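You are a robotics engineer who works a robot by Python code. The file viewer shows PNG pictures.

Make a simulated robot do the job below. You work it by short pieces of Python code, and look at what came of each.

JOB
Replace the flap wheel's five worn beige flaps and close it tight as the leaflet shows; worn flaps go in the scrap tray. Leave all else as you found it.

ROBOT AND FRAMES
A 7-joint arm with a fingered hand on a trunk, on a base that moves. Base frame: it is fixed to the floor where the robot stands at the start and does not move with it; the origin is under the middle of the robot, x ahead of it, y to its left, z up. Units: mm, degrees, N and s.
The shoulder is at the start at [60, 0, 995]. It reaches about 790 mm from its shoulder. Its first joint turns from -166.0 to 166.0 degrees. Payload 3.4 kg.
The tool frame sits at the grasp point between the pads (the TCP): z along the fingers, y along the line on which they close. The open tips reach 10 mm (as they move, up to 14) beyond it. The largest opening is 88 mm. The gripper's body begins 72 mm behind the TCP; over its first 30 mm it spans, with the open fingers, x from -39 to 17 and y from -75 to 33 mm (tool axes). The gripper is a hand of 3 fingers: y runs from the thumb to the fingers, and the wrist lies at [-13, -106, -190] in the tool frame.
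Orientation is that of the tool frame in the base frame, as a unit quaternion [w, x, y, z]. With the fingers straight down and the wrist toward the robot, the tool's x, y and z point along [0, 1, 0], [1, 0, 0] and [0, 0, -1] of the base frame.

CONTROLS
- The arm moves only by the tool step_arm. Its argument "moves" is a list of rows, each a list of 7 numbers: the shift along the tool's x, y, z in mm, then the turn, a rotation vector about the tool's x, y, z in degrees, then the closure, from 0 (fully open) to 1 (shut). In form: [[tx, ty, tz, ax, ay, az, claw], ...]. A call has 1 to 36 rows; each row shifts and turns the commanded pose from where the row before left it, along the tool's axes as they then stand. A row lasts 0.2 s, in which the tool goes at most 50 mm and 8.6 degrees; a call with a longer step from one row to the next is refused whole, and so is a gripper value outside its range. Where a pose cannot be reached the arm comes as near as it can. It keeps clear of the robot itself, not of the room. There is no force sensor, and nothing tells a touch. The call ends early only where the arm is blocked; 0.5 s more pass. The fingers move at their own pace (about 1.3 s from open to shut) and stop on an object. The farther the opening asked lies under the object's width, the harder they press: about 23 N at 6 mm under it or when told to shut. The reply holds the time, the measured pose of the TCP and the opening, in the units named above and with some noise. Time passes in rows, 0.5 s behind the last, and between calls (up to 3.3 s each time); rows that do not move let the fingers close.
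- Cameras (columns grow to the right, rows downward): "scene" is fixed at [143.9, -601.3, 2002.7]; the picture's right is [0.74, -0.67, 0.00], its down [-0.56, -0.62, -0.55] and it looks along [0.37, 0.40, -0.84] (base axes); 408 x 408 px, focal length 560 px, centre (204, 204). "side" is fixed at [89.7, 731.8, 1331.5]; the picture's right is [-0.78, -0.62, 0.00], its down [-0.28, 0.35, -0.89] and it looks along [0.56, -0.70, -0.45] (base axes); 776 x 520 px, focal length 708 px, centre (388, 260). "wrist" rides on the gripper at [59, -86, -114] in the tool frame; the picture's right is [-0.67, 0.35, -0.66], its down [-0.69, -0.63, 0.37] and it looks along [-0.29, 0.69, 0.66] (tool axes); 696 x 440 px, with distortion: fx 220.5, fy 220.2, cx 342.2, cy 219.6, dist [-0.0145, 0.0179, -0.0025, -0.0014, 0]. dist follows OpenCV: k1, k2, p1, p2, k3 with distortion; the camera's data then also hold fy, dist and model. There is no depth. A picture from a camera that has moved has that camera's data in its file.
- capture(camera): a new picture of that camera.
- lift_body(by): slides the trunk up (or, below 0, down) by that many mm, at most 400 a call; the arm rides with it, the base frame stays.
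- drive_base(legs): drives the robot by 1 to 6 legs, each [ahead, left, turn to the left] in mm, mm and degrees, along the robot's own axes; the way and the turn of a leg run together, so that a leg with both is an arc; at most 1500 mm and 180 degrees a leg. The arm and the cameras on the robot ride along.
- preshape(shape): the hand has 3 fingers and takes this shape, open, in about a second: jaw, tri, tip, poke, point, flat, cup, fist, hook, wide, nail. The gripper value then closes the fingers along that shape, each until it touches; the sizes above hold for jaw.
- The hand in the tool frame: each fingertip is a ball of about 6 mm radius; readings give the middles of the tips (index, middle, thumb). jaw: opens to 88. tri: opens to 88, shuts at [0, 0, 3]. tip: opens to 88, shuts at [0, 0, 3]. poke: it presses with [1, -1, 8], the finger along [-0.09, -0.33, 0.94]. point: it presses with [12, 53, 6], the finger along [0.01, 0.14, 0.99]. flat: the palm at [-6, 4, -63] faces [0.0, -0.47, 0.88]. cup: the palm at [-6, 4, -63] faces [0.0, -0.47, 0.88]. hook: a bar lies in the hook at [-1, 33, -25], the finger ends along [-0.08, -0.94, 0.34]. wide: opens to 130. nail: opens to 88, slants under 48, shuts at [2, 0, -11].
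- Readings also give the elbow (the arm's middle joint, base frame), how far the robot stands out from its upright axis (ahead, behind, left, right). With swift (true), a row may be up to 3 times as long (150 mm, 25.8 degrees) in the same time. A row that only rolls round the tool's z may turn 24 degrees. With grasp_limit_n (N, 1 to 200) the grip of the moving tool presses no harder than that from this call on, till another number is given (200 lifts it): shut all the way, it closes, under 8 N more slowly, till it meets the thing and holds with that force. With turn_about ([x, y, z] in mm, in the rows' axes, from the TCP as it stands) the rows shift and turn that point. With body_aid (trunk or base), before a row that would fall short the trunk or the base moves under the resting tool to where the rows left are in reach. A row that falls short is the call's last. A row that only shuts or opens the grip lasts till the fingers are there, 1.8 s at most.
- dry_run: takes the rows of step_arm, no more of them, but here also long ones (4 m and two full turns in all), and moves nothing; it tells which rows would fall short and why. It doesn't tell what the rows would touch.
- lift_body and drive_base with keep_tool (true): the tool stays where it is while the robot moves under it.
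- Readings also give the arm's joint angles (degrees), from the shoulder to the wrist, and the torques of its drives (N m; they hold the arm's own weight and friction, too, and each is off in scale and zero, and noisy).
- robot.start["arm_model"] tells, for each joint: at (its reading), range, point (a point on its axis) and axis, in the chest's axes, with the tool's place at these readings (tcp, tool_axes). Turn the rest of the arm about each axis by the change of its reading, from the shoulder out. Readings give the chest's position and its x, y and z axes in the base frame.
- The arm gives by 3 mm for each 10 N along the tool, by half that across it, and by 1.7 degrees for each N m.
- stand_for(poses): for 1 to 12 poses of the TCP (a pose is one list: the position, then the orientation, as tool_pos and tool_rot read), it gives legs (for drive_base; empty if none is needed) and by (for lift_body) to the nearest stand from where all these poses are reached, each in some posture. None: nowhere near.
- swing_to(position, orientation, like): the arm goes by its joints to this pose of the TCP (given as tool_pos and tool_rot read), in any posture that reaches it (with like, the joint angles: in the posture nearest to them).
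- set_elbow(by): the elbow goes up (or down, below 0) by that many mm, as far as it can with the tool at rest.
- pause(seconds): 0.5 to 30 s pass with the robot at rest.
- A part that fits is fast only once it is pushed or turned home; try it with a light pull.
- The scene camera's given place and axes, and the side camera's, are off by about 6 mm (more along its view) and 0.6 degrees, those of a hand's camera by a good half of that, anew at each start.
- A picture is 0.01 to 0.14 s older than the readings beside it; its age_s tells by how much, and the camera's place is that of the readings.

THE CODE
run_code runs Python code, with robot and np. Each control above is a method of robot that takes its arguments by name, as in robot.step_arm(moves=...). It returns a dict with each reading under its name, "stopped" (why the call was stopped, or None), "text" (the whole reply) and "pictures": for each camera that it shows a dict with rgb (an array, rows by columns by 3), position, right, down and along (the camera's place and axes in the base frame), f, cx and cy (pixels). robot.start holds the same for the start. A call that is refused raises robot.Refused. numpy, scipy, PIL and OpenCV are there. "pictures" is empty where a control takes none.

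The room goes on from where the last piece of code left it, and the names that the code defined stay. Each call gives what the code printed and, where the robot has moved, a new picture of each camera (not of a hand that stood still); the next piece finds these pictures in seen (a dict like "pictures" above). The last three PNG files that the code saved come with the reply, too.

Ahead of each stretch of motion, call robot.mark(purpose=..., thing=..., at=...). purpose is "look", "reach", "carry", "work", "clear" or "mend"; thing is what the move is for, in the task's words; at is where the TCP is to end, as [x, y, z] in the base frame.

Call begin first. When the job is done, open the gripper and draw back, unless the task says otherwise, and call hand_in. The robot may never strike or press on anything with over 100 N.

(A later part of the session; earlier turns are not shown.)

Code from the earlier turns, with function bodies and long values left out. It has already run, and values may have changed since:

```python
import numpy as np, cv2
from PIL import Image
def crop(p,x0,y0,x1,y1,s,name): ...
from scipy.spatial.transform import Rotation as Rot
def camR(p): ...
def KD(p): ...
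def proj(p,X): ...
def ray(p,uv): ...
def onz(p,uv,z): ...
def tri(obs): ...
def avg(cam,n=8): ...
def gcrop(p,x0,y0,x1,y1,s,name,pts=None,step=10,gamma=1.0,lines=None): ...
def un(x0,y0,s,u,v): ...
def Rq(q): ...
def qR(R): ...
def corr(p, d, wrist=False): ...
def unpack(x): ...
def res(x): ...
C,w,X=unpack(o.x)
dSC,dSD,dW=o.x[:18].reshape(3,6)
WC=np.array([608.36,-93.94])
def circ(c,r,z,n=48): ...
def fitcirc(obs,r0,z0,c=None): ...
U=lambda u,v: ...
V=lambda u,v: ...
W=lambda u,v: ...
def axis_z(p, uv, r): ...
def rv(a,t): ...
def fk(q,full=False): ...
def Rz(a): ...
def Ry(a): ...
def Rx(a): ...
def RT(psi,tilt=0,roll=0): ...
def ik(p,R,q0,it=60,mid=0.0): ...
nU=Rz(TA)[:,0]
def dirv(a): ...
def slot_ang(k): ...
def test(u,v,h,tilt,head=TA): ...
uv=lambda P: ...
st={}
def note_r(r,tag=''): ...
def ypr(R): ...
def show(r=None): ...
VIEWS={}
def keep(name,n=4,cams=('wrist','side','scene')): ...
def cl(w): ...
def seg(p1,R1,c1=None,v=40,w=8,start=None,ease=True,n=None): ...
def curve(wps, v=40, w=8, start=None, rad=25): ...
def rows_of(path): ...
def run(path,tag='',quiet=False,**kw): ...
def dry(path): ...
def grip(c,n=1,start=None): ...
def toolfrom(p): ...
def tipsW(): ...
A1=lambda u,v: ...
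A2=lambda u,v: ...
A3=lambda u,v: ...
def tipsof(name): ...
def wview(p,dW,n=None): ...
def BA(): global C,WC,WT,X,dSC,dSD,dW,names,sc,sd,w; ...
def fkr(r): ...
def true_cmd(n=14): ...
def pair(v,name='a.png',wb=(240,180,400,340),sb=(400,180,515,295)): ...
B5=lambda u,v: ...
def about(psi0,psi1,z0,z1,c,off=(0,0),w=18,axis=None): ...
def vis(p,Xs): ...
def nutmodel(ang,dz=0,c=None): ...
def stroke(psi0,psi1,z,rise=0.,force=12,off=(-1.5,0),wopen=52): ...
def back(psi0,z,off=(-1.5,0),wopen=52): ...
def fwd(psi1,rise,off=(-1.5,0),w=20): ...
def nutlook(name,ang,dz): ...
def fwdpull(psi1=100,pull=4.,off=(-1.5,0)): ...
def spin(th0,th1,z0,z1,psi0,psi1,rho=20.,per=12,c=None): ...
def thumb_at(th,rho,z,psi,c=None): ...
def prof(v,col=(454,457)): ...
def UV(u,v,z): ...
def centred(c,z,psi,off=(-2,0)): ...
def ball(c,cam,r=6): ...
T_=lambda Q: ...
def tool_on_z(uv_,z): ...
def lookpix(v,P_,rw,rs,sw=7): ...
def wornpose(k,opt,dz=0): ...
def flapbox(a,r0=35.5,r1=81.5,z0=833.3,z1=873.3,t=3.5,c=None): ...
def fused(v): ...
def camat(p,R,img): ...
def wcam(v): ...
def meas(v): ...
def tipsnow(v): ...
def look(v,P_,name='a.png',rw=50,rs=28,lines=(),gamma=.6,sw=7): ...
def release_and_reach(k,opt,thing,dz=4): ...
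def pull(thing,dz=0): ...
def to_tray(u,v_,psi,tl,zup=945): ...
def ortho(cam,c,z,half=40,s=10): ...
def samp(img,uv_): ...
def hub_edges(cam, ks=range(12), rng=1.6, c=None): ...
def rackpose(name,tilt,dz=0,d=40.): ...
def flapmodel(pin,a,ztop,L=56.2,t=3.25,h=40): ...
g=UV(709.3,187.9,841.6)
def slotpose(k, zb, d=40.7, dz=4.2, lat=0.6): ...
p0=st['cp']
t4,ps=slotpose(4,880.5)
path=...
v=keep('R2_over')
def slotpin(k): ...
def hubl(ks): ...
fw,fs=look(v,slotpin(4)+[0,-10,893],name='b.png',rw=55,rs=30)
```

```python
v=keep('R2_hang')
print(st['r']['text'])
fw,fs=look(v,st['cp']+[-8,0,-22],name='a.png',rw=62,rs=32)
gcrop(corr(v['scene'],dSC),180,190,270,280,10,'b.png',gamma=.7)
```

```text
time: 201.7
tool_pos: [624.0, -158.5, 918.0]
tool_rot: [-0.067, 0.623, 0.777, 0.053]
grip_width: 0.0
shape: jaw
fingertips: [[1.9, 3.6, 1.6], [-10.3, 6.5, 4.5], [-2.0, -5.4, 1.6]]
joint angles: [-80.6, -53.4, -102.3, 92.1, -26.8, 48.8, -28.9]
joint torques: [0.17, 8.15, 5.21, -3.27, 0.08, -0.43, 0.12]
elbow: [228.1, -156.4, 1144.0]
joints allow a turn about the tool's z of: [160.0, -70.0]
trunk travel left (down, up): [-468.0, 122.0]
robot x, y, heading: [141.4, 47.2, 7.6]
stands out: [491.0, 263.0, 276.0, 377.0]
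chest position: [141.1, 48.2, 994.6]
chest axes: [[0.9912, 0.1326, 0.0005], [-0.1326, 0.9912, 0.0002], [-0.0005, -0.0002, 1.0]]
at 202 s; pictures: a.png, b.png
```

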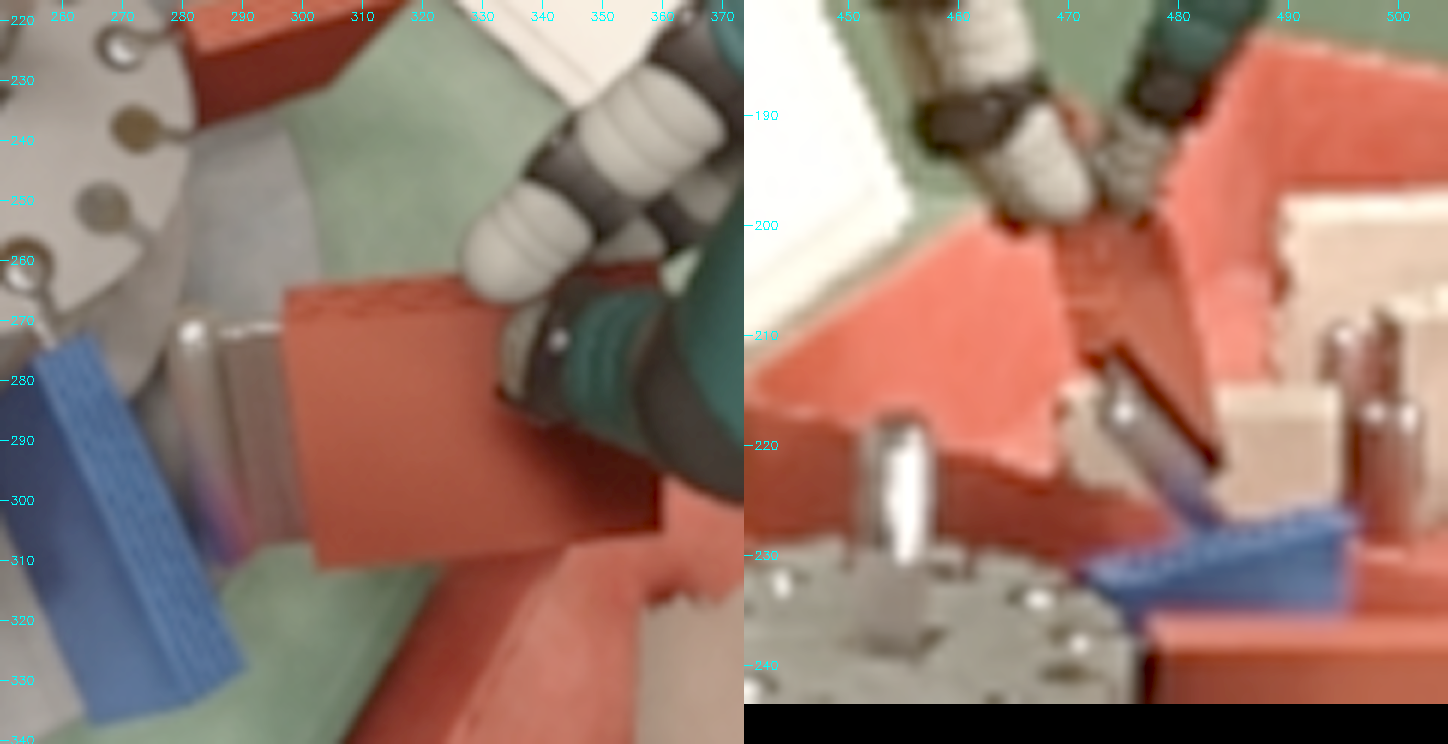

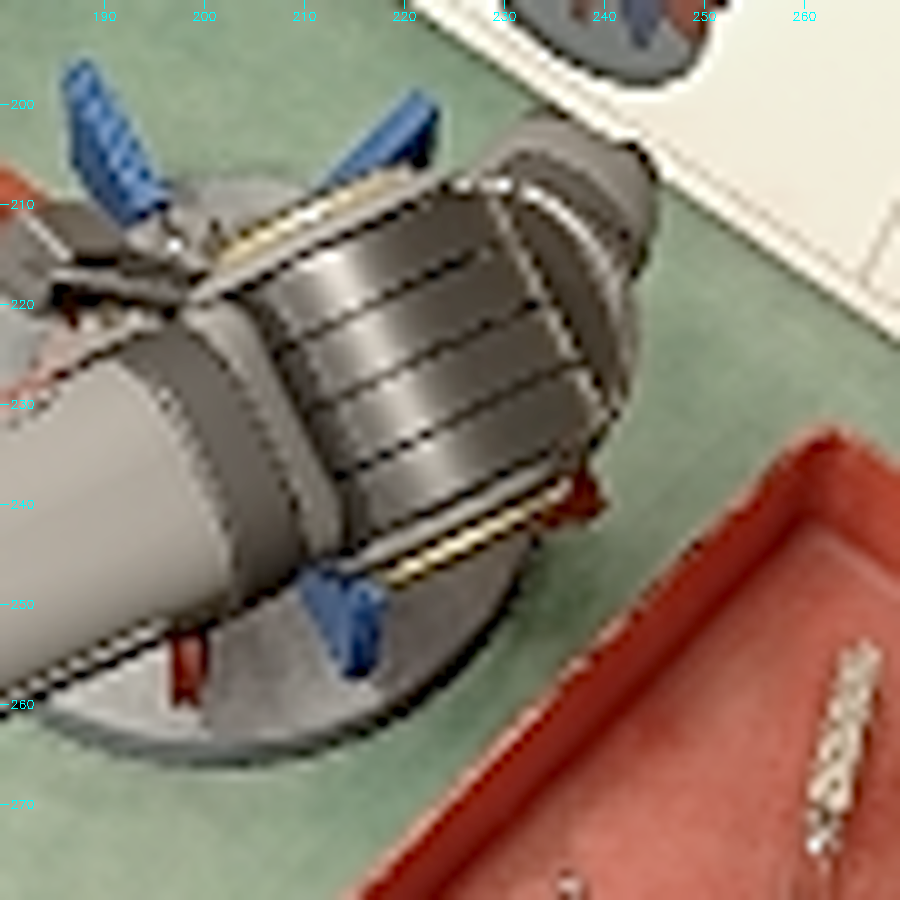

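```python
from scipy.optimize import least_squares
def flapwire(p,R,r0=11,L=57,t=3.4,h=40):
    T=lambda a:p+np.array(a,float)@R.T
    top=[(r0,t,0),(L,t,0),(L,-t,0),(r0,-t,0),(r0,t,0)];bot=[(a,b,-h) for a,b,c in top]
    a=np.linspace(0,2*np.pi,25);ci=np.c_[3.25*np.cos(a),3.25*np.sin(a),0*a]
    return [T(top),T(bot),T(ci),T(ci-[0,0,h])]+[T([top[i],bot[i]]) for i in range(4)]
def flapfit(obs,p0,R0_):
    def res(x):
        R=Rot.from_rotvec(x[3:]).as_matrix()@R0_;p=p0+x[:3]
        return np.concatenate([proj(c,p+R@np.array(m,float))[0]-q for m,(c,q) in obs])
    s=least_squares(res,np.zeros(6));R=Rot.from_rotvec(s.x[3:]).as_matrix()@R0_
    return p0+s.x[:3],R,s.fun.round(1)
# model: x along the pad, z up; near (thumb) side is -y for option A
obs=[((11,3.4,0),fw(286,290)),((11,-3.4,0),fw(286,320)),((11,-3.4,-40),fw(317,571)),((57,-3.4,-40),fw(661,529)),((57,3.4,0),fw(659,259)),((0,0,-.5),fw(192,331)),((0,0,-39.5),fw(226,553)),((0,0,-.5),fs(1124,411)),((11,-3.4,-40),fs(1220,467))]
pF,RF,e=flapfit(obs,slotpin(4)+[0,0,920.],Rz(slot_ang(4)))
print(pF.round(1),RF.round(2),e)
look(v,st['cp']+[-8,0,-22],name='a.png',rw=62,rs=32,lines=flapwire(pF,RF))
for t in tipsnow(v): print((RF.T@(t-pF)).round(1))
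print([ (pF+RF@np.array(m)).round(1) for m in [(0,0,0),(0,0,-40),(11,0,-40),(57,0,-40),(57,0,0)]])
print((fused(v)[1].T@RF).round(2))
```

```text
[ 601.4 -136.7  896.5] [[ 0.64  0.76  0.1 ]
 [-0.62  0.44  0.65]
 [ 0.45 -0.48  0.75]] [ 0.1  0.3 -0.1  1.6 -0.6 -0.1  0.3 -0.4  1.  -0.6 -0.4 -1.3  0.2  0.6 -1.2 -0.3  0.5  1.2]
[37.7  0.5  5.2]
[45.5  2.3 -4.9]
[35.9 -7.7  0.2]
[array([ 601.4, -136.7,  896.5]), array([ 597.4, -162.7,  866.4]), array([ 604.4, -169.5,  871.4]), array([ 633.9, -198.1,  892.2]), array([ 637.9, -172. ,  922.3])]
[[-0.66  0.18  0.73]
 [ 0.49  0.84  0.24]
 [-0.57  0.51 -0.64]]
at 202 s; pictures: a.png
```

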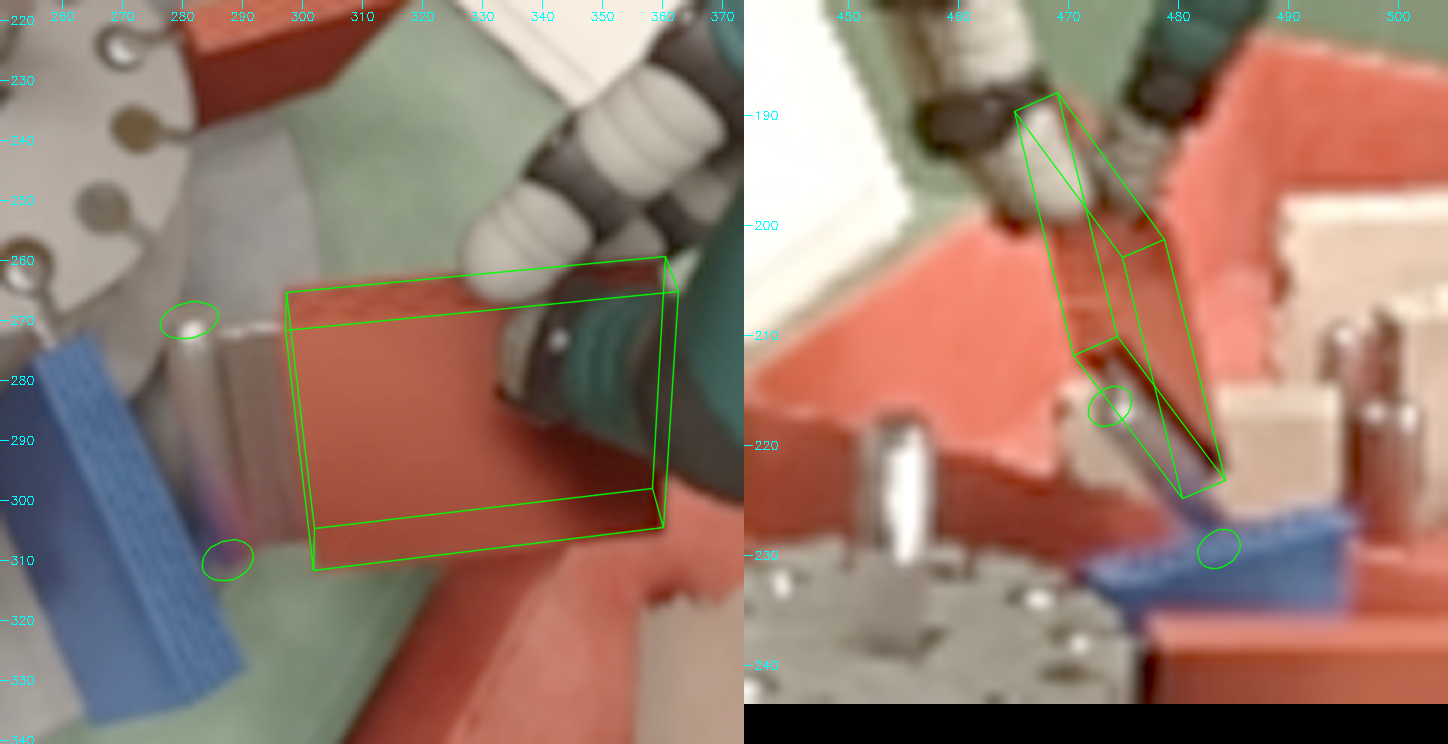

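```python
names=['grip_w0','w0_up','w0_tray','pulled worn flap 2 of 5','w7_tray','pulled worn flap 3 of 5','w4_tray','pulled worn flap 4 of 5','w3_tray','pulled worn flap 5 of 5','grip_R2','R2_hang']
ims=[]
for n in names:
    w=VIEWS[n];print(n,w['r']['fingertips'],w['r']['grip_width'],np.round(ypr(w['cR'])),w['cp'].round(1))
    im=gcrop(w['wrist'],255,205,375,325,3,None,gamma=.7,step=1000);cv2.putText(im,n,(5,20),0,.6,(0,255,0),2);ims.append(im)
Image.fromarray(np.vstack([np.hstack(ims[i:i+4]) for i in (0,4,8)])).save('a.png')
```

```text
grip_w0 [[4.8, 5.7, 3.6], [-7.7, 7.4, 2.7], [1.1, -8.0, 1.9]] 2.0 [-47.  20.  -0.] [657.9 -46.8 867.8]
w0_up [[4.8, 5.7, 3.6], [-7.7, 7.4, 2.7], [1.1, -8.0, 1.9]] 2.0 [-47.  20.  -0.] [657.9 -46.8 887.8]
w0_tray [[5.2, 6.5, 4.2], [-7.7, 7.4, 2.7], [1.6, -8.1, 1.9]] 1.4 [-55.  20.  -0.] [ 664.5 -254.4  844. ]
pulled worn flap 2 of 5 [[2.6, 6.2, 3.2], [-7.8, 6.4, 3.1], [0.1, -8.4, 1.7]] 3.6 [-77. -20.  -0.] [ 545.3 -106.7  917.8]
w7_tray [[2.6, 6.2, 3.2], [-7.8, 6.4, 3.1], [0.1, -8.4, 1.7]] 3.5 [-40. -20.  -0.] [ 556.1 -273.9  841.5]
pulled worn flap 3 of 5 [[4.2, 6.5, 3.3], [-8.3, 5.4, 2.2], [-0.1, -9.2, 1.8]] 3.7 [ 13. -20.  -0.] [ 621.7 -155.2  918.1]
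w4_tray [[4.2, 6.5, 3.3], [-8.2, 6.1, 2.8], [-0.1, -9.2, 1.8]] 4.3 [ -8. -20.  -0.] [ 588.8 -330.   841.5]
pulled worn flap 4 of 5 [[5.8, 6.6, 3.8], [-9.1, 7.9, 2.9], [-0.6, -7.9, 3.6]] 0.0 [ 43. -20.  -0.] [ 651.1 -139.9  919.3]
w3_tray [[5.8, 6.6, 3.8], [-9.1, 7.9, 2.9], [-0.3, -7.1, 2.7]] 0.0 [-22. -20.  -0.] [ 641.3 -330.1  841.5]
pulled worn flap 5 of 5 [[5.4, 5.4, 4.1], [-11.0, 5.0, 2.6], [0.9, -8.9, 1.8]] 0.9 [43. 20. -0.] [561.8 -42.7 917.8]
grip_R2 [[5.7, 6.2, 2.8], [-10.8, 4.5, 3.3], [-0.5, -8.6, 2.1]] 1.2 [ 98. -10.  -0.] [678.2 280.1 841.6]
R2_hang [[1.9, 3.6, 1.6], [-10.3, 6.5, 4.5], [-2.0, -5.4, 1.6]] 0.0 [ 13. -10.  -0.] [ 622.7 -157.   916.3]
at 202 s; pictures: a.png
```

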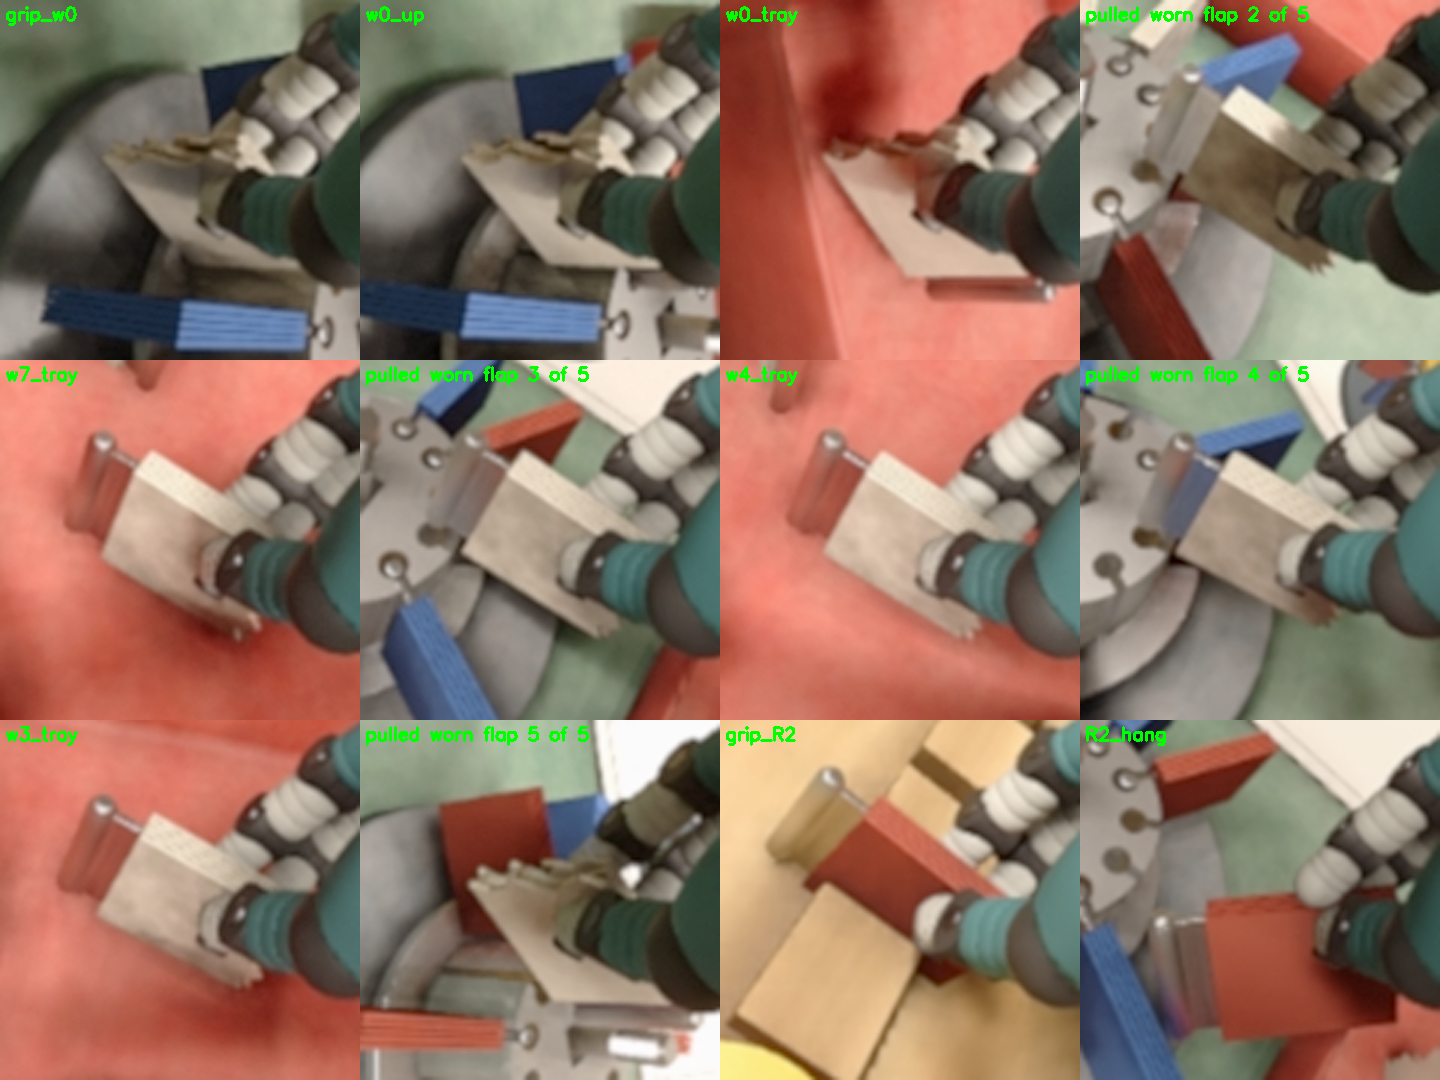

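```python
pt,Rt=fused(v)
HM=dict(R=Rt.T@RF,p=Rt.T@(pF-pt))   # flap in the tool frame
def toolfor(pb,Rf,H=None):
    # TCP pose that puts the held flap's pin bottom at pb with orientation Rf
    H=H or HM;R=Rf@H['R'].T;ptop=pb+Rf@np.array([0,0,40.]);return ptop-R@H['p'],R
from scipy.spatial.transform import Slerp
pb0=pF+RF@np.array([0,0,-40.]);Rg=Rz(slot_ang(4));pb1=slotpin(4)+[0,0,886.]
off=st['cp']-pt;Roff=st['cR']@Rt.T
sl=Slerp([0,1],Rot.from_matrix([RF,Rg]));n=14
wt=np.ones(n);wt[[0,-1]]=.4;wt[[1,-2]]=.8;S=np.cumsum(wt)/wt.sum()
mid=np.array([606,-160,897.])
path=[]
for s_ in S:
    pb=(1-s_)**2*pb0+2*s_*(1-s_)*mid+s_**2*pb1;Rf=sl(s_).as_matrix()
    p_,R_=toolfor(pb,Rf);path.append((p_+off*(1-s_),R_,1.))
    print(pb.round(0),(pb+Rf@np.array([57,0,0])).round(0),p_.round(0),round(np.linalg.norm(pb[:2]-WC),1))
print(np.round(ypr(path[-1][1]),1));dry(path)
p_,R_=path[-1][:2]
for q in [(-39,-75,-72),(-39,-75,-102),(-39,33,-72),(-39,33,-102),(-24,-57,-50),(-13,-106,-190),(59,-86,-114)]: print(q,(p_+R_@np.array(q)).round(0),np.round(uv(p_+R_@np.array(q))))
```

```text
[ 598. -163.  868.] [ 634. -199.  894.] [ 624. -161.  921.] 70.4
[ 599. -162.  872.] [ 633. -200.  896.] [ 624. -163.  925.] 69.6
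[ 600. -161.  876.] [ 633. -201.  899.] [ 624. -165.  929.] 68.1
[ 602. -159.  879.] [ 632. -202.  901.] [ 624. -167.  933.] 66.2
[ 603. -156.  882.] [ 632. -202.  902.] [ 624. -168.  936.] 63.7
[ 604. -153.  885.] [ 631. -201.  902.] [ 623. -169.  938.] 60.8
[ 606. -150.  887.] [ 630. -199.  902.] [ 623. -169.  939.] 57.3
[ 607. -146.  888.] [ 630. -197.  901.] [ 622. -169.  939.] 53.4
[ 608. -142.  889.] [ 629. -194.  900.] [ 622. -167.  939.] 48.9
[ 609. -137.  889.] [ 628. -190.  897.] [ 621. -166.  938.] 44.0
[ 611. -131.  889.] [ 627. -185.  895.] [ 620. -163.  936.] 38.6
[ 612. -125.  888.] [ 627. -180.  891.] [ 619. -160.  934.] 32.8
[ 613. -120.  887.] [ 626. -176.  888.] [ 618. -157.  931.] 27.9
[ 613. -117.  886.] [ 626. -173.  886.] [ 618. -155.  930.] 25.3
[-17.6 -49.  -13.7]
every row is in reach
fingertips at the last pose, as now bent (base frame): [[624.0, -154.0, 931.0], [627.0, -161.0, 921.0], [614.0, -154.0, 926.0]]
(-39, -75, -72) [ 520. -208.  929.] [ 488. -275.  929.]
(-39, -75, -102) [ 509. -228.  949.] [ 474. -294.  949.]
(-39, 33, -72) [ 620. -240.  955.] [ 583. -320.  955.]
(-39, 33, -102) [ 609. -260.  974.] [ 569. -338.  974.]
(-24, -57, -50) [ 546. -189.  931.] [ 516. -259.  931.]
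(-13, -106, -190) [ 448. -261. 1016.] [ 409. -318. 1016.]
(59, -86, -114) [ 497. -167. 1026.] [ 471. -231. 1026.]
at 202 s; pictures: scene, wrist, side
```

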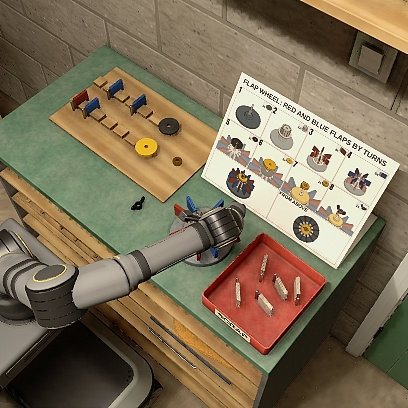

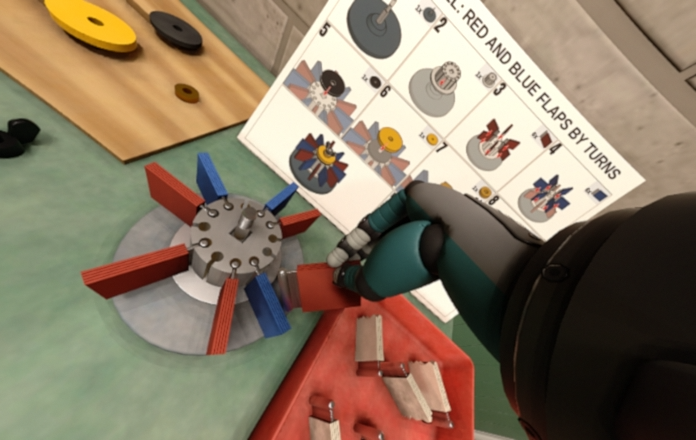

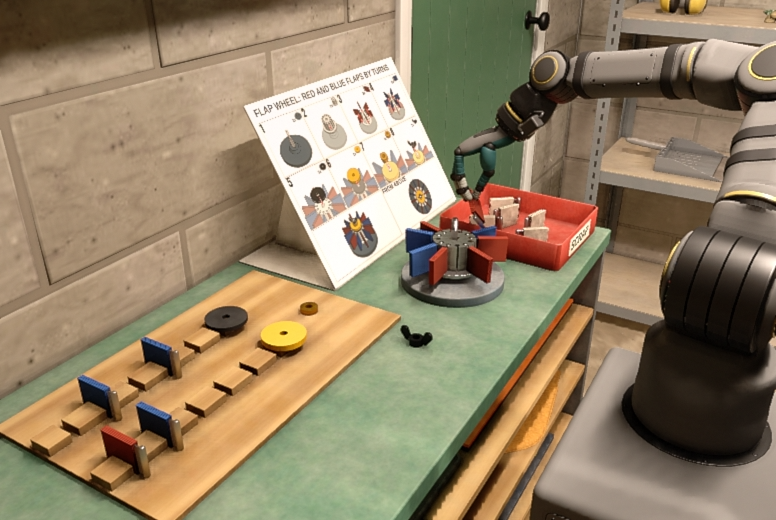

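```python
PR=path
robot.mark(purpose='mend',thing='new red flap',at=[float(x) for x in PR[-1][0]])
run(PR[:6],'right R2 a')
v=keep('R2_half')
def held(v,H=None):
    H=H or HM;pt,Rt=fused(v);return pt+Rt@H['p'],Rt@H['R']
pF,RF=held(v)
fw,fs=look(v,st['cp']+[-8,0,-22],name='a.png',rw=62,rs=32,lines=flapwire(pF,RF))
```

```text
t 203.4 pos [ 623.1 -170.6  936.5] ypr [  1.25 -24.97  -8.25] w 0.0 | dev [ 0.09 -2.84  0.17] rot [-0.17 -0.12  0.02] | stopped: None
   q [-73.5, -60.5, -98.7, 92.5, -18.5, 45.5, -25.9] tq [0.06, 7.8, 6.43, -2.55, 0.22, -0.39, 0.11] tips [[3.9, -1.6, -0.9], [-9.4, -7.4, -2.0], [11.8, 8.6, -2.6]]
at 203 s; pictures: scene, wrist, side, a.png
```

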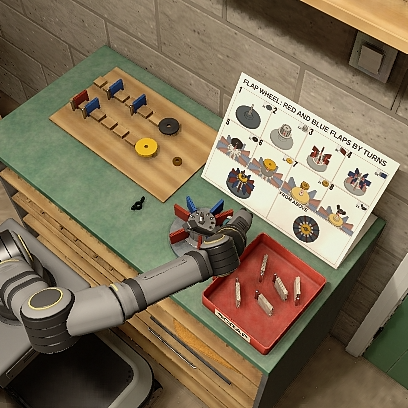

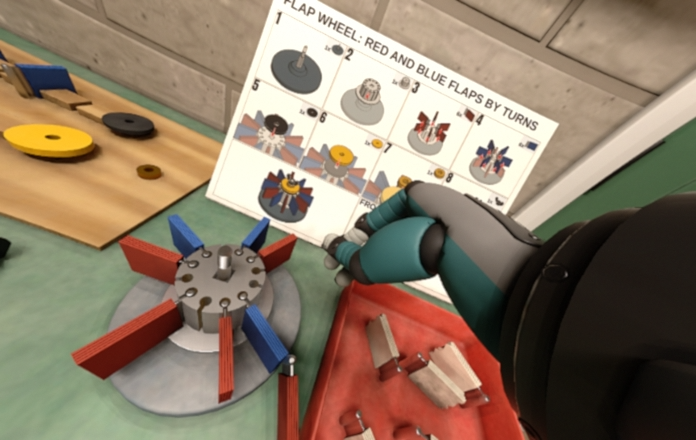

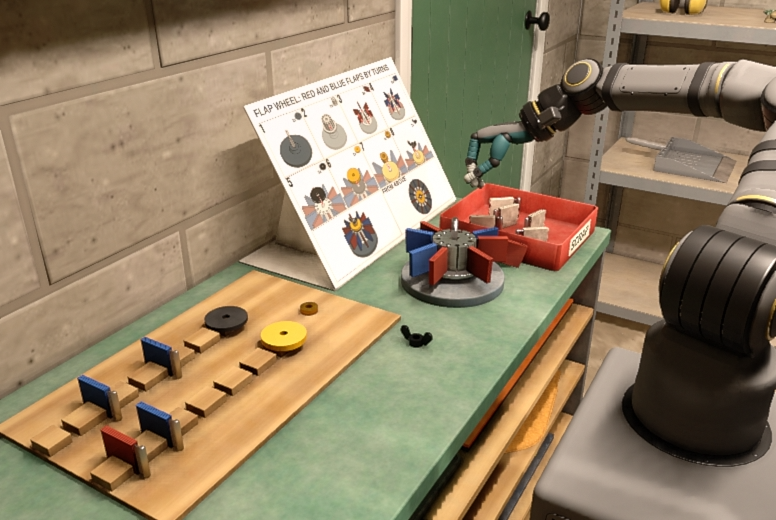

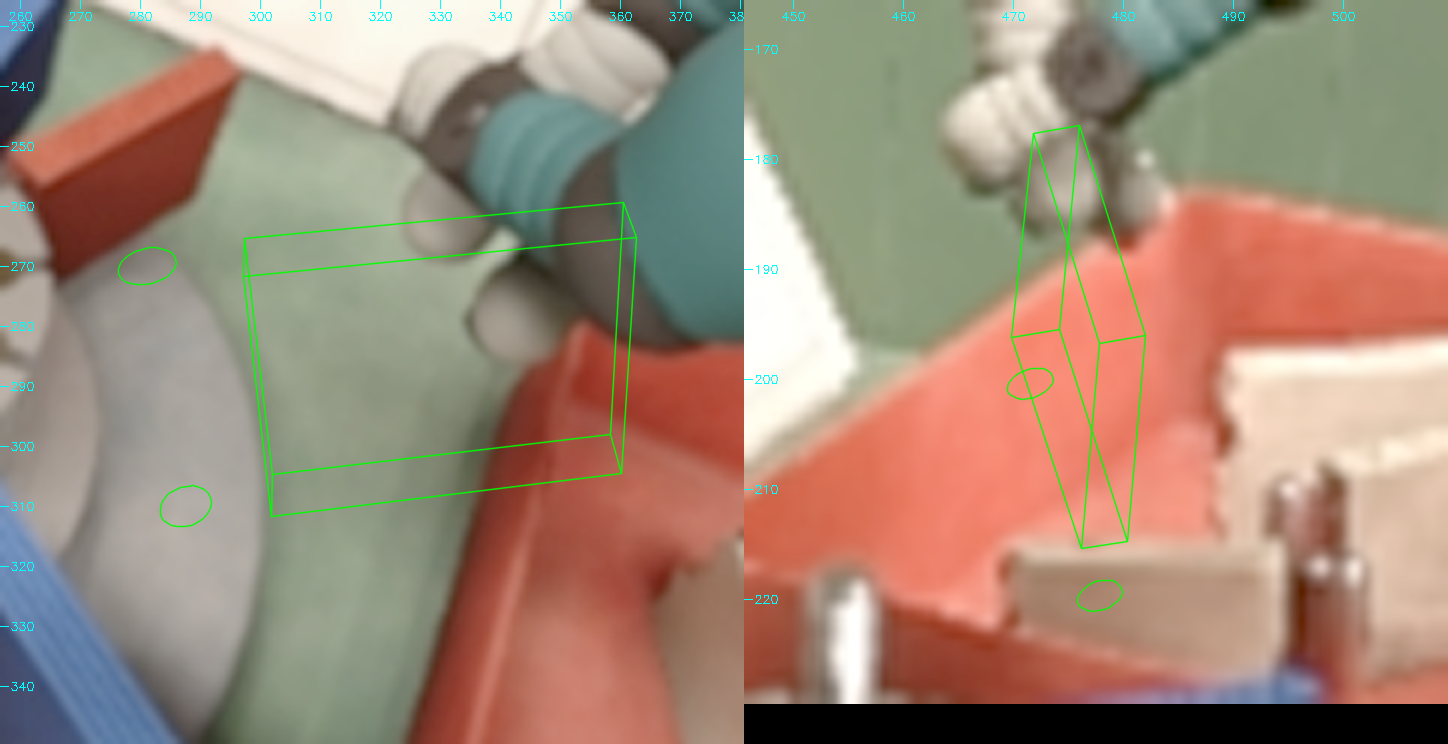

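```python
v=keep('R2_fell')
print(st['r']['text'])
gcrop(wcam(v),200,300,380,440,6,'a.png',gamma=.7)
gcrop(corr(v['side'],dSD),450,200,570,310,9,'b.png',gamma=.7)
gcrop(corr(v['scene'],dSC),160,200,280,320,8,'c.png',gamma=.7)
```

```text
time: 203.4
tool_pos: [623.1, -170.6, 936.5]
tool_rot: [-0.105, 0.67, 0.707, 0.201]
grip_width: 0.0
shape: jaw
fingertips: [[3.9, -1.6, -0.9], [-9.4, -7.4, -2.0], [11.8, 8.6, -2.6]]
joint angles: [-73.5, -60.5, -98.7, 92.5, -18.5, 45.5, -25.9]
joint torques: [0.06, 7.8, 6.43, -2.55, 0.22, -0.39, 0.11]
elbow: [199.4, -175.7, 1118.2]
joints allow a turn about the tool's z of: [150.0, -80.0]
trunk travel left (down, up): [-468.0, 122.0]
robot x, y, heading: [141.4, 47.2, 7.6]
stands out: [477.0, 263.0, 276.0, 414.0]
chest position: [141.0, 48.1, 994.6]
chest axes: [[0.9912, 0.1326, 0.0007], [-0.1326, 0.9912, 0.0003], [-0.0007, -0.0004, 1.0]]
at 203 s; pictures: a.png, b.png, c.png
```

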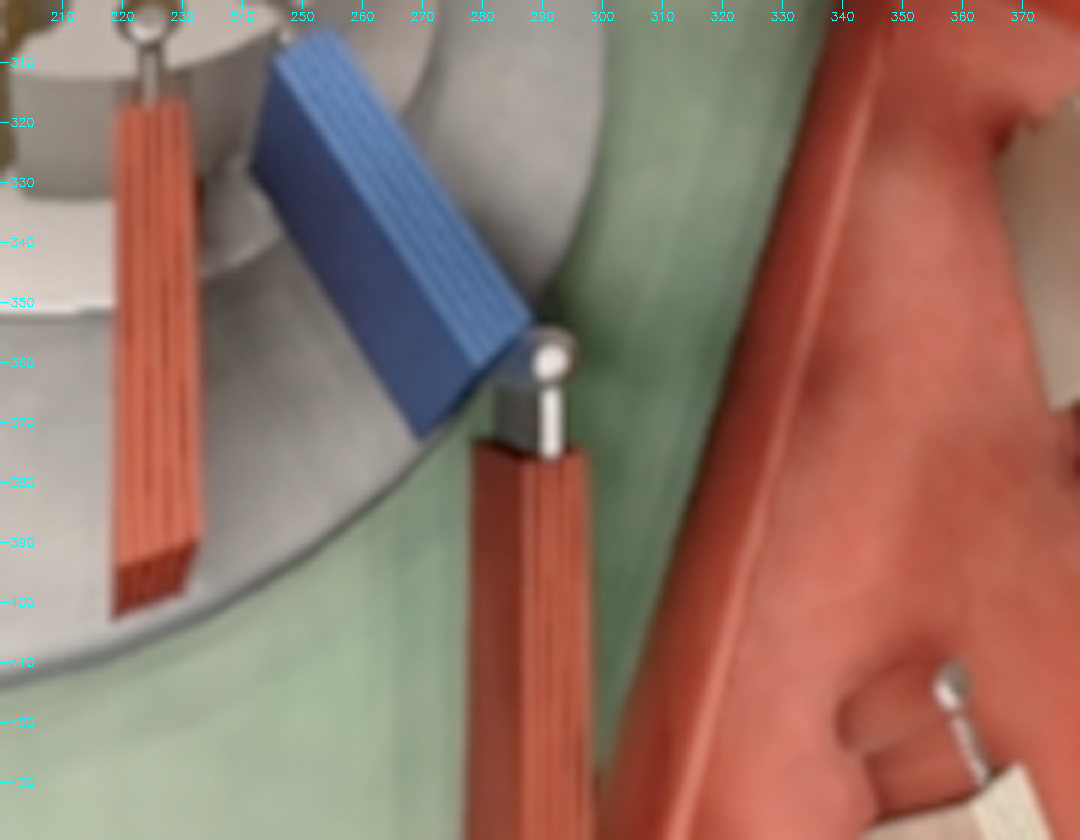

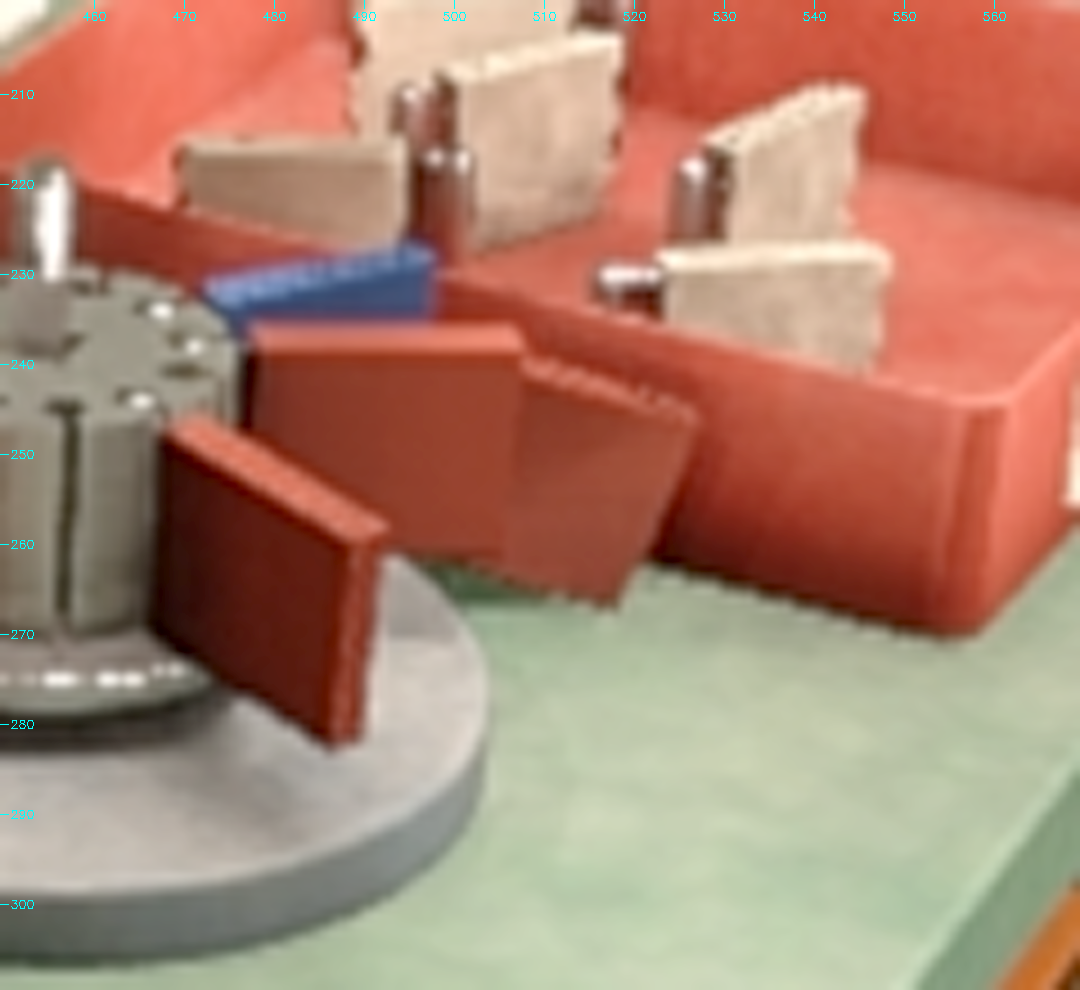

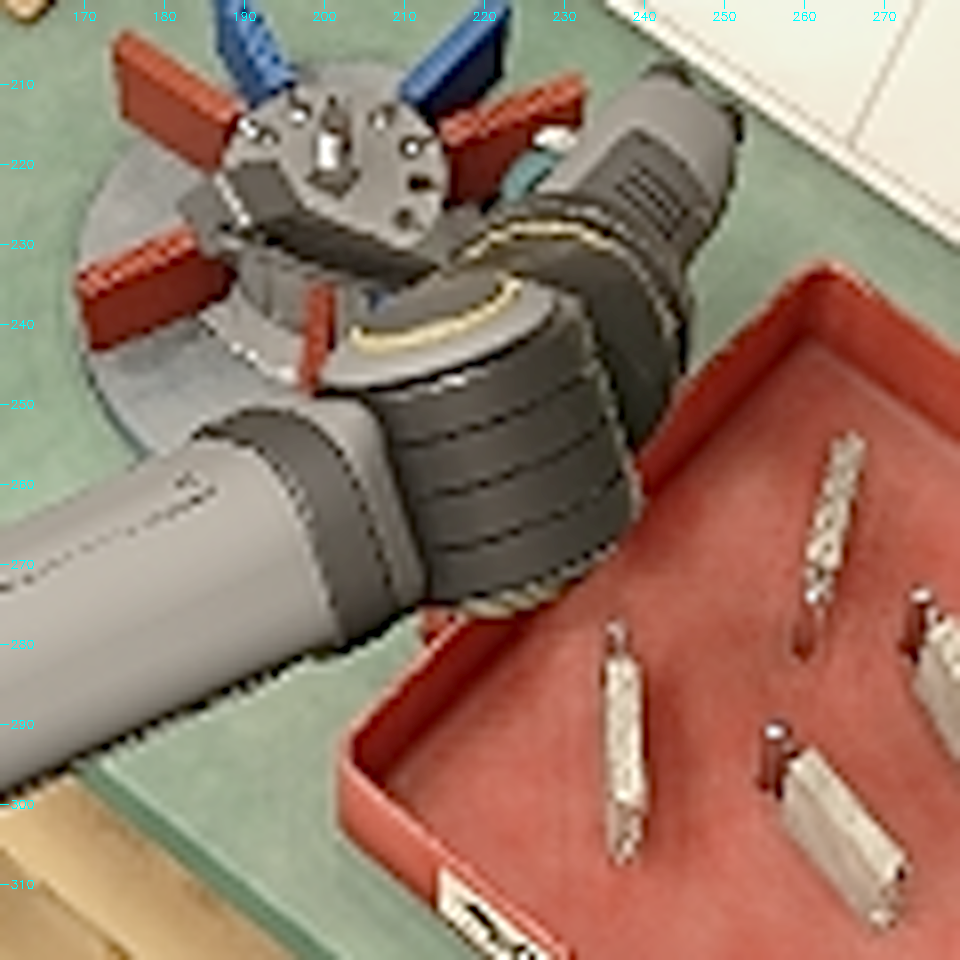

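```python
W=wcam(v);S_=corr(v['side'],dSD);C_=corr(v['scene'],dSC)
fw=lambda a,b:(W,un(200,300,6,a,b));fs=lambda a,b:(S_,un(450,200,9,a,b))
# model x along the pad; the wrist camera sees the face to the left in the picture (+v side)
# flap x points to about -150 deg, so its +y points to -v; the side seen is -y
obs=[((0,0,-.5),fw(550,357)),((11,3.5,0),fw(586,450)),((11,-3.5,0),fw(521,457)),((11,-3.5,-40),fw(471,438)),((57,-3.5,-40),fs(616,607)),((57,-3.5,0),fs(697,421))]
def fit2(obs,lines,p0,R0_):
    def res(x):
        R=Rot.from_rotvec(x[3:]).as_matrix()@R0_;p=p0+x[:3]
        r=[proj(c,p+R@np.array(m,float))[0]-q for m,(c,q) in obs]
        for m0,m1,(c,q) in lines:
            a,b=proj(c,[p+R@np.array(m0,float),p+R@np.array(m1,float)]);d=(b-a)/np.linalg.norm(b-a);r.append([d[0]*(q-a)[1]-d[1]*(q-a)[0]])
        return np.concatenate(r)
    s=least_squares(res,np.zeros(6));R=Rot.from_rotvec(s.x[3:]).as_matrix()@R0_
    return p0+s.x[:3],R,s.fun.round(1)
ln=[((11,3.5,0),(40,3.5,0),fw(594,800)),((11,-3.5,0),(40,-3.5,0),fw(524,800)),((11,-3.5,-40),(40,-3.5,-40),fw(466,800)),((11,-3.5,-40),(57,-3.5,-40),fs(470,560)),((11,3.5,0),(57,3.5,0),fs(530,358))]
pF,RF,e=fit2(obs,ln,np.array([570,-185,850.]),Rz(-150))
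print(pF.round(1),RF.round(2),e)
for m in [(0,0,0),(0,0,-40),(11,0,-40),(57,0,-40),(57,0,0),(34,0,0)]:
    q=pF+RF@np.array(m);print(m,q.round(1),np.round(uv(q),1),round(np.linalg.norm(q[:2]-WC),1))
L_=flapwire(pF,RF)
gcrop(W,200,300,380,440,6,'a.png',gamma=.7,lines=[proj(W,l) for l in L_+flapbox(slot_ang(5))+flapbox(slot_ang(6))])
gcrop(S_,450,200,570,310,9,'b.png',gamma=.7,lines=[proj(S_,l) for l in L_+flapbox(slot_ang(5))+flapbox(slot_ang(6))])
for a in [(680,820),(780,420),(870,60)]: print('tray rim',np.round(uv(onz(*fw(*a),850)),1))
for a in [(600,790),(720,380),(820,20)]: print('tray foot',np.round(uv(onz(*fw(*a),800.7)),1))
for a in [(660,558),(950,638)]: print('tray foot s',np.round(uv(onz(*fs(*a),800.7)),1))
```

```text
[ 586.4 -175.5  855.1] [[-0.78  0.58 -0.24]
 [-0.55 -0.82 -0.16]
 [-0.29  0.01  0.96]] [ 0.1 -0.5 -0.9 -0.2  0.8  0.6 -0.   0.  -0.   0.2  0.3 -0.2 -0.9  0.6  0.2 -0.6  0.6]
(0, 0, 0) [ 586.4 -175.5  855.1] [ 558.  -251.5  855.1] 85.5
(0, 0, -40) [ 595.9 -169.1  816.8] [ 568.3 -246.4  816.8] 77.3
(11, 0, -40) [ 587.3 -175.2  813.7] [ 559.  -251.3  813.7] 84.9
(57, 0, -40) [ 551.4 -200.6  800.4] [ 520.  -271.8  800.4] 121.7
(57, 0, 0) [ 541.8 -207.1  838.7] [ 509.7 -276.9  838.7] 132.0
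(34, 0, 0) [ 559.8 -194.3  845.3] [ 529.2 -266.7  845.3] 112.3
tray rim [ 521.6 -283.8  850. ]
tray rim [ 562.3 -285.   850. ]
tray rim [ 618.4 -286.5  850. ]
tray foot [ 528.5 -283.9  800.7]
tray foot [ 581.3 -285.6  800.7]
tray foot [ 653.  -286.8  800.7]
tray foot s [ 518.7 -291.3  800.7]
tray foot s [ 462.9 -288.1  800.7]
at 203 s; pictures: a.png, b.png
```

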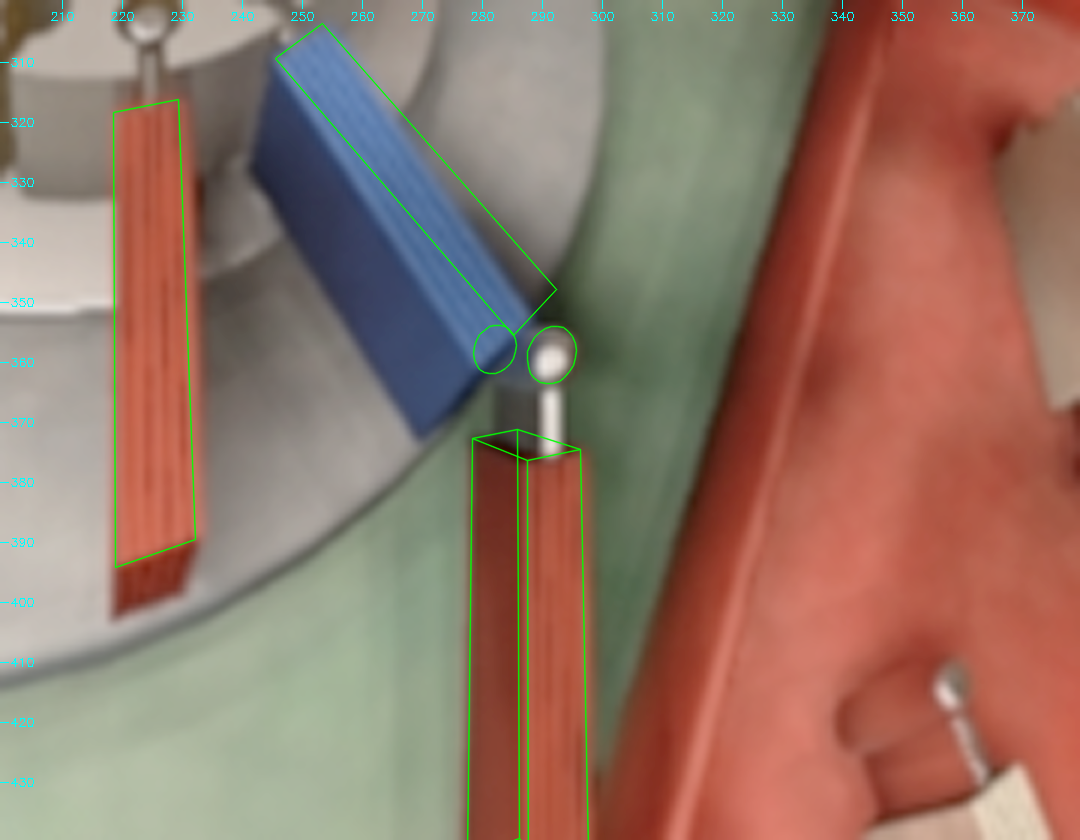

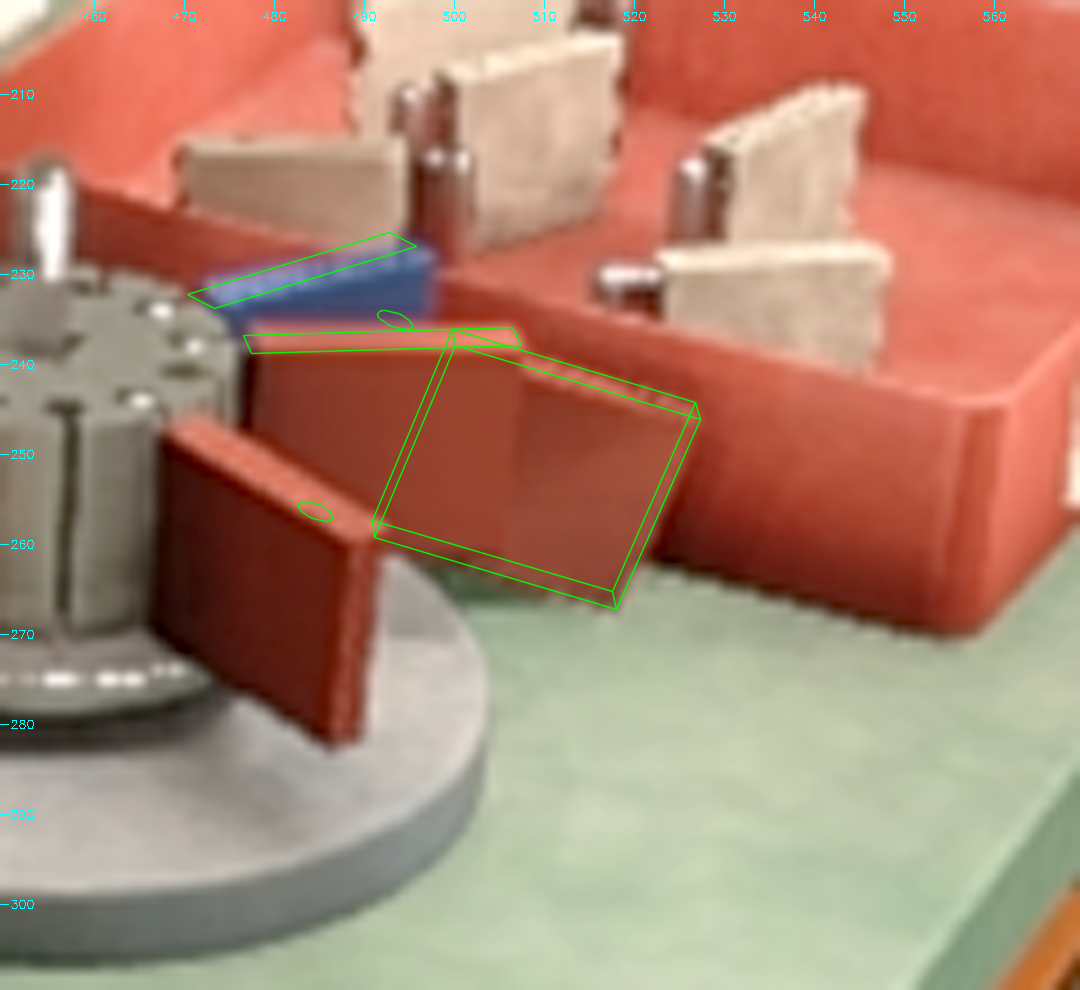

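```python
FALL=(pF.copy(),RF.copy())
def toolortho(v,x,cam='side',s=8):
    pt,Rt=fused(v);c=corr(v[cam],dSD) if cam=='side' else wcam(v)
    ys=np.arange(-70,70,1/s);zs=np.arange(-100,20,1/s);Y,Z=np.meshgrid(ys,zs)
    Pn=pt+np.c_[np.full(Y.size,x),Y.ravel(),Z.ravel()]@Rt.T
    m=proj(c,Pn).astype(np.float32).reshape(Y.shape+(2,));im=cv2.remap(c['rgb'],m[...,0],m[...,1],cv2.INTER_CUBIC)
    im=np.ascontiguousarray((255*(im/255.)**.7).astype(np.uint8))
    for y in range(-60,61,10):
        cv2.line(im,((y+70)*s,0),((y+70)*s,120*s),(0,255,255),1) if y%20==0 else None;cv2.putText(im,str(y),((y+70)*s,12),0,.45,(255,255,0),1)
    for z in range(-90,11,10):
        cv2.line(im,(0,(z+100)*s),(140*s,(z+100)*s),(0,255,255),1) if z%20==0 else None;cv2.putText(im,str(z),(0,(z+100)*s),0,.45,(255,255,0),1)
    for t in v['r']['fingertips']: cv2.circle(im,(int((t[1]+70)*s),int((t[2]+100)*s)),6*s,(0,255,0),1)
    d=Rt.T@(c['position']-pt);print('view dir in tool',(d/np.linalg.norm(d)).round(2),v['r']['fingertips'])
    return im
Image.fromarray(toolortho(VIEWS['astride_w4'],3)).save('a.png')
Image.fromarray(toolortho(VIEWS['astride_w0'],3)).save('b.png')
Image.fromarray(toolortho(VIEWS['w9_rel'],3)).save('c.png')
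```

```text
view dir in tool [ 0.95 -0.29 -0.09] [[4.7, 16.0, 2.4], [-9.2, 15.7, 2.6], [-0.5, -15.8, 2.5]]
view dir in tool [-0.05 -0.9  -0.44] [[4.7, 16.0, 2.7], [-9.5, 17.4, 2.5], [-0.2, -16.4, 3.5]]
view dir in tool [ 0.1  -0.9  -0.43] [[5.0, 17.2, 2.6], [-9.3, 17.1, 3.1], [-0.8, -18.5, 2.4]]
at 203 s; pictures: a.png, b.png, c.png
```

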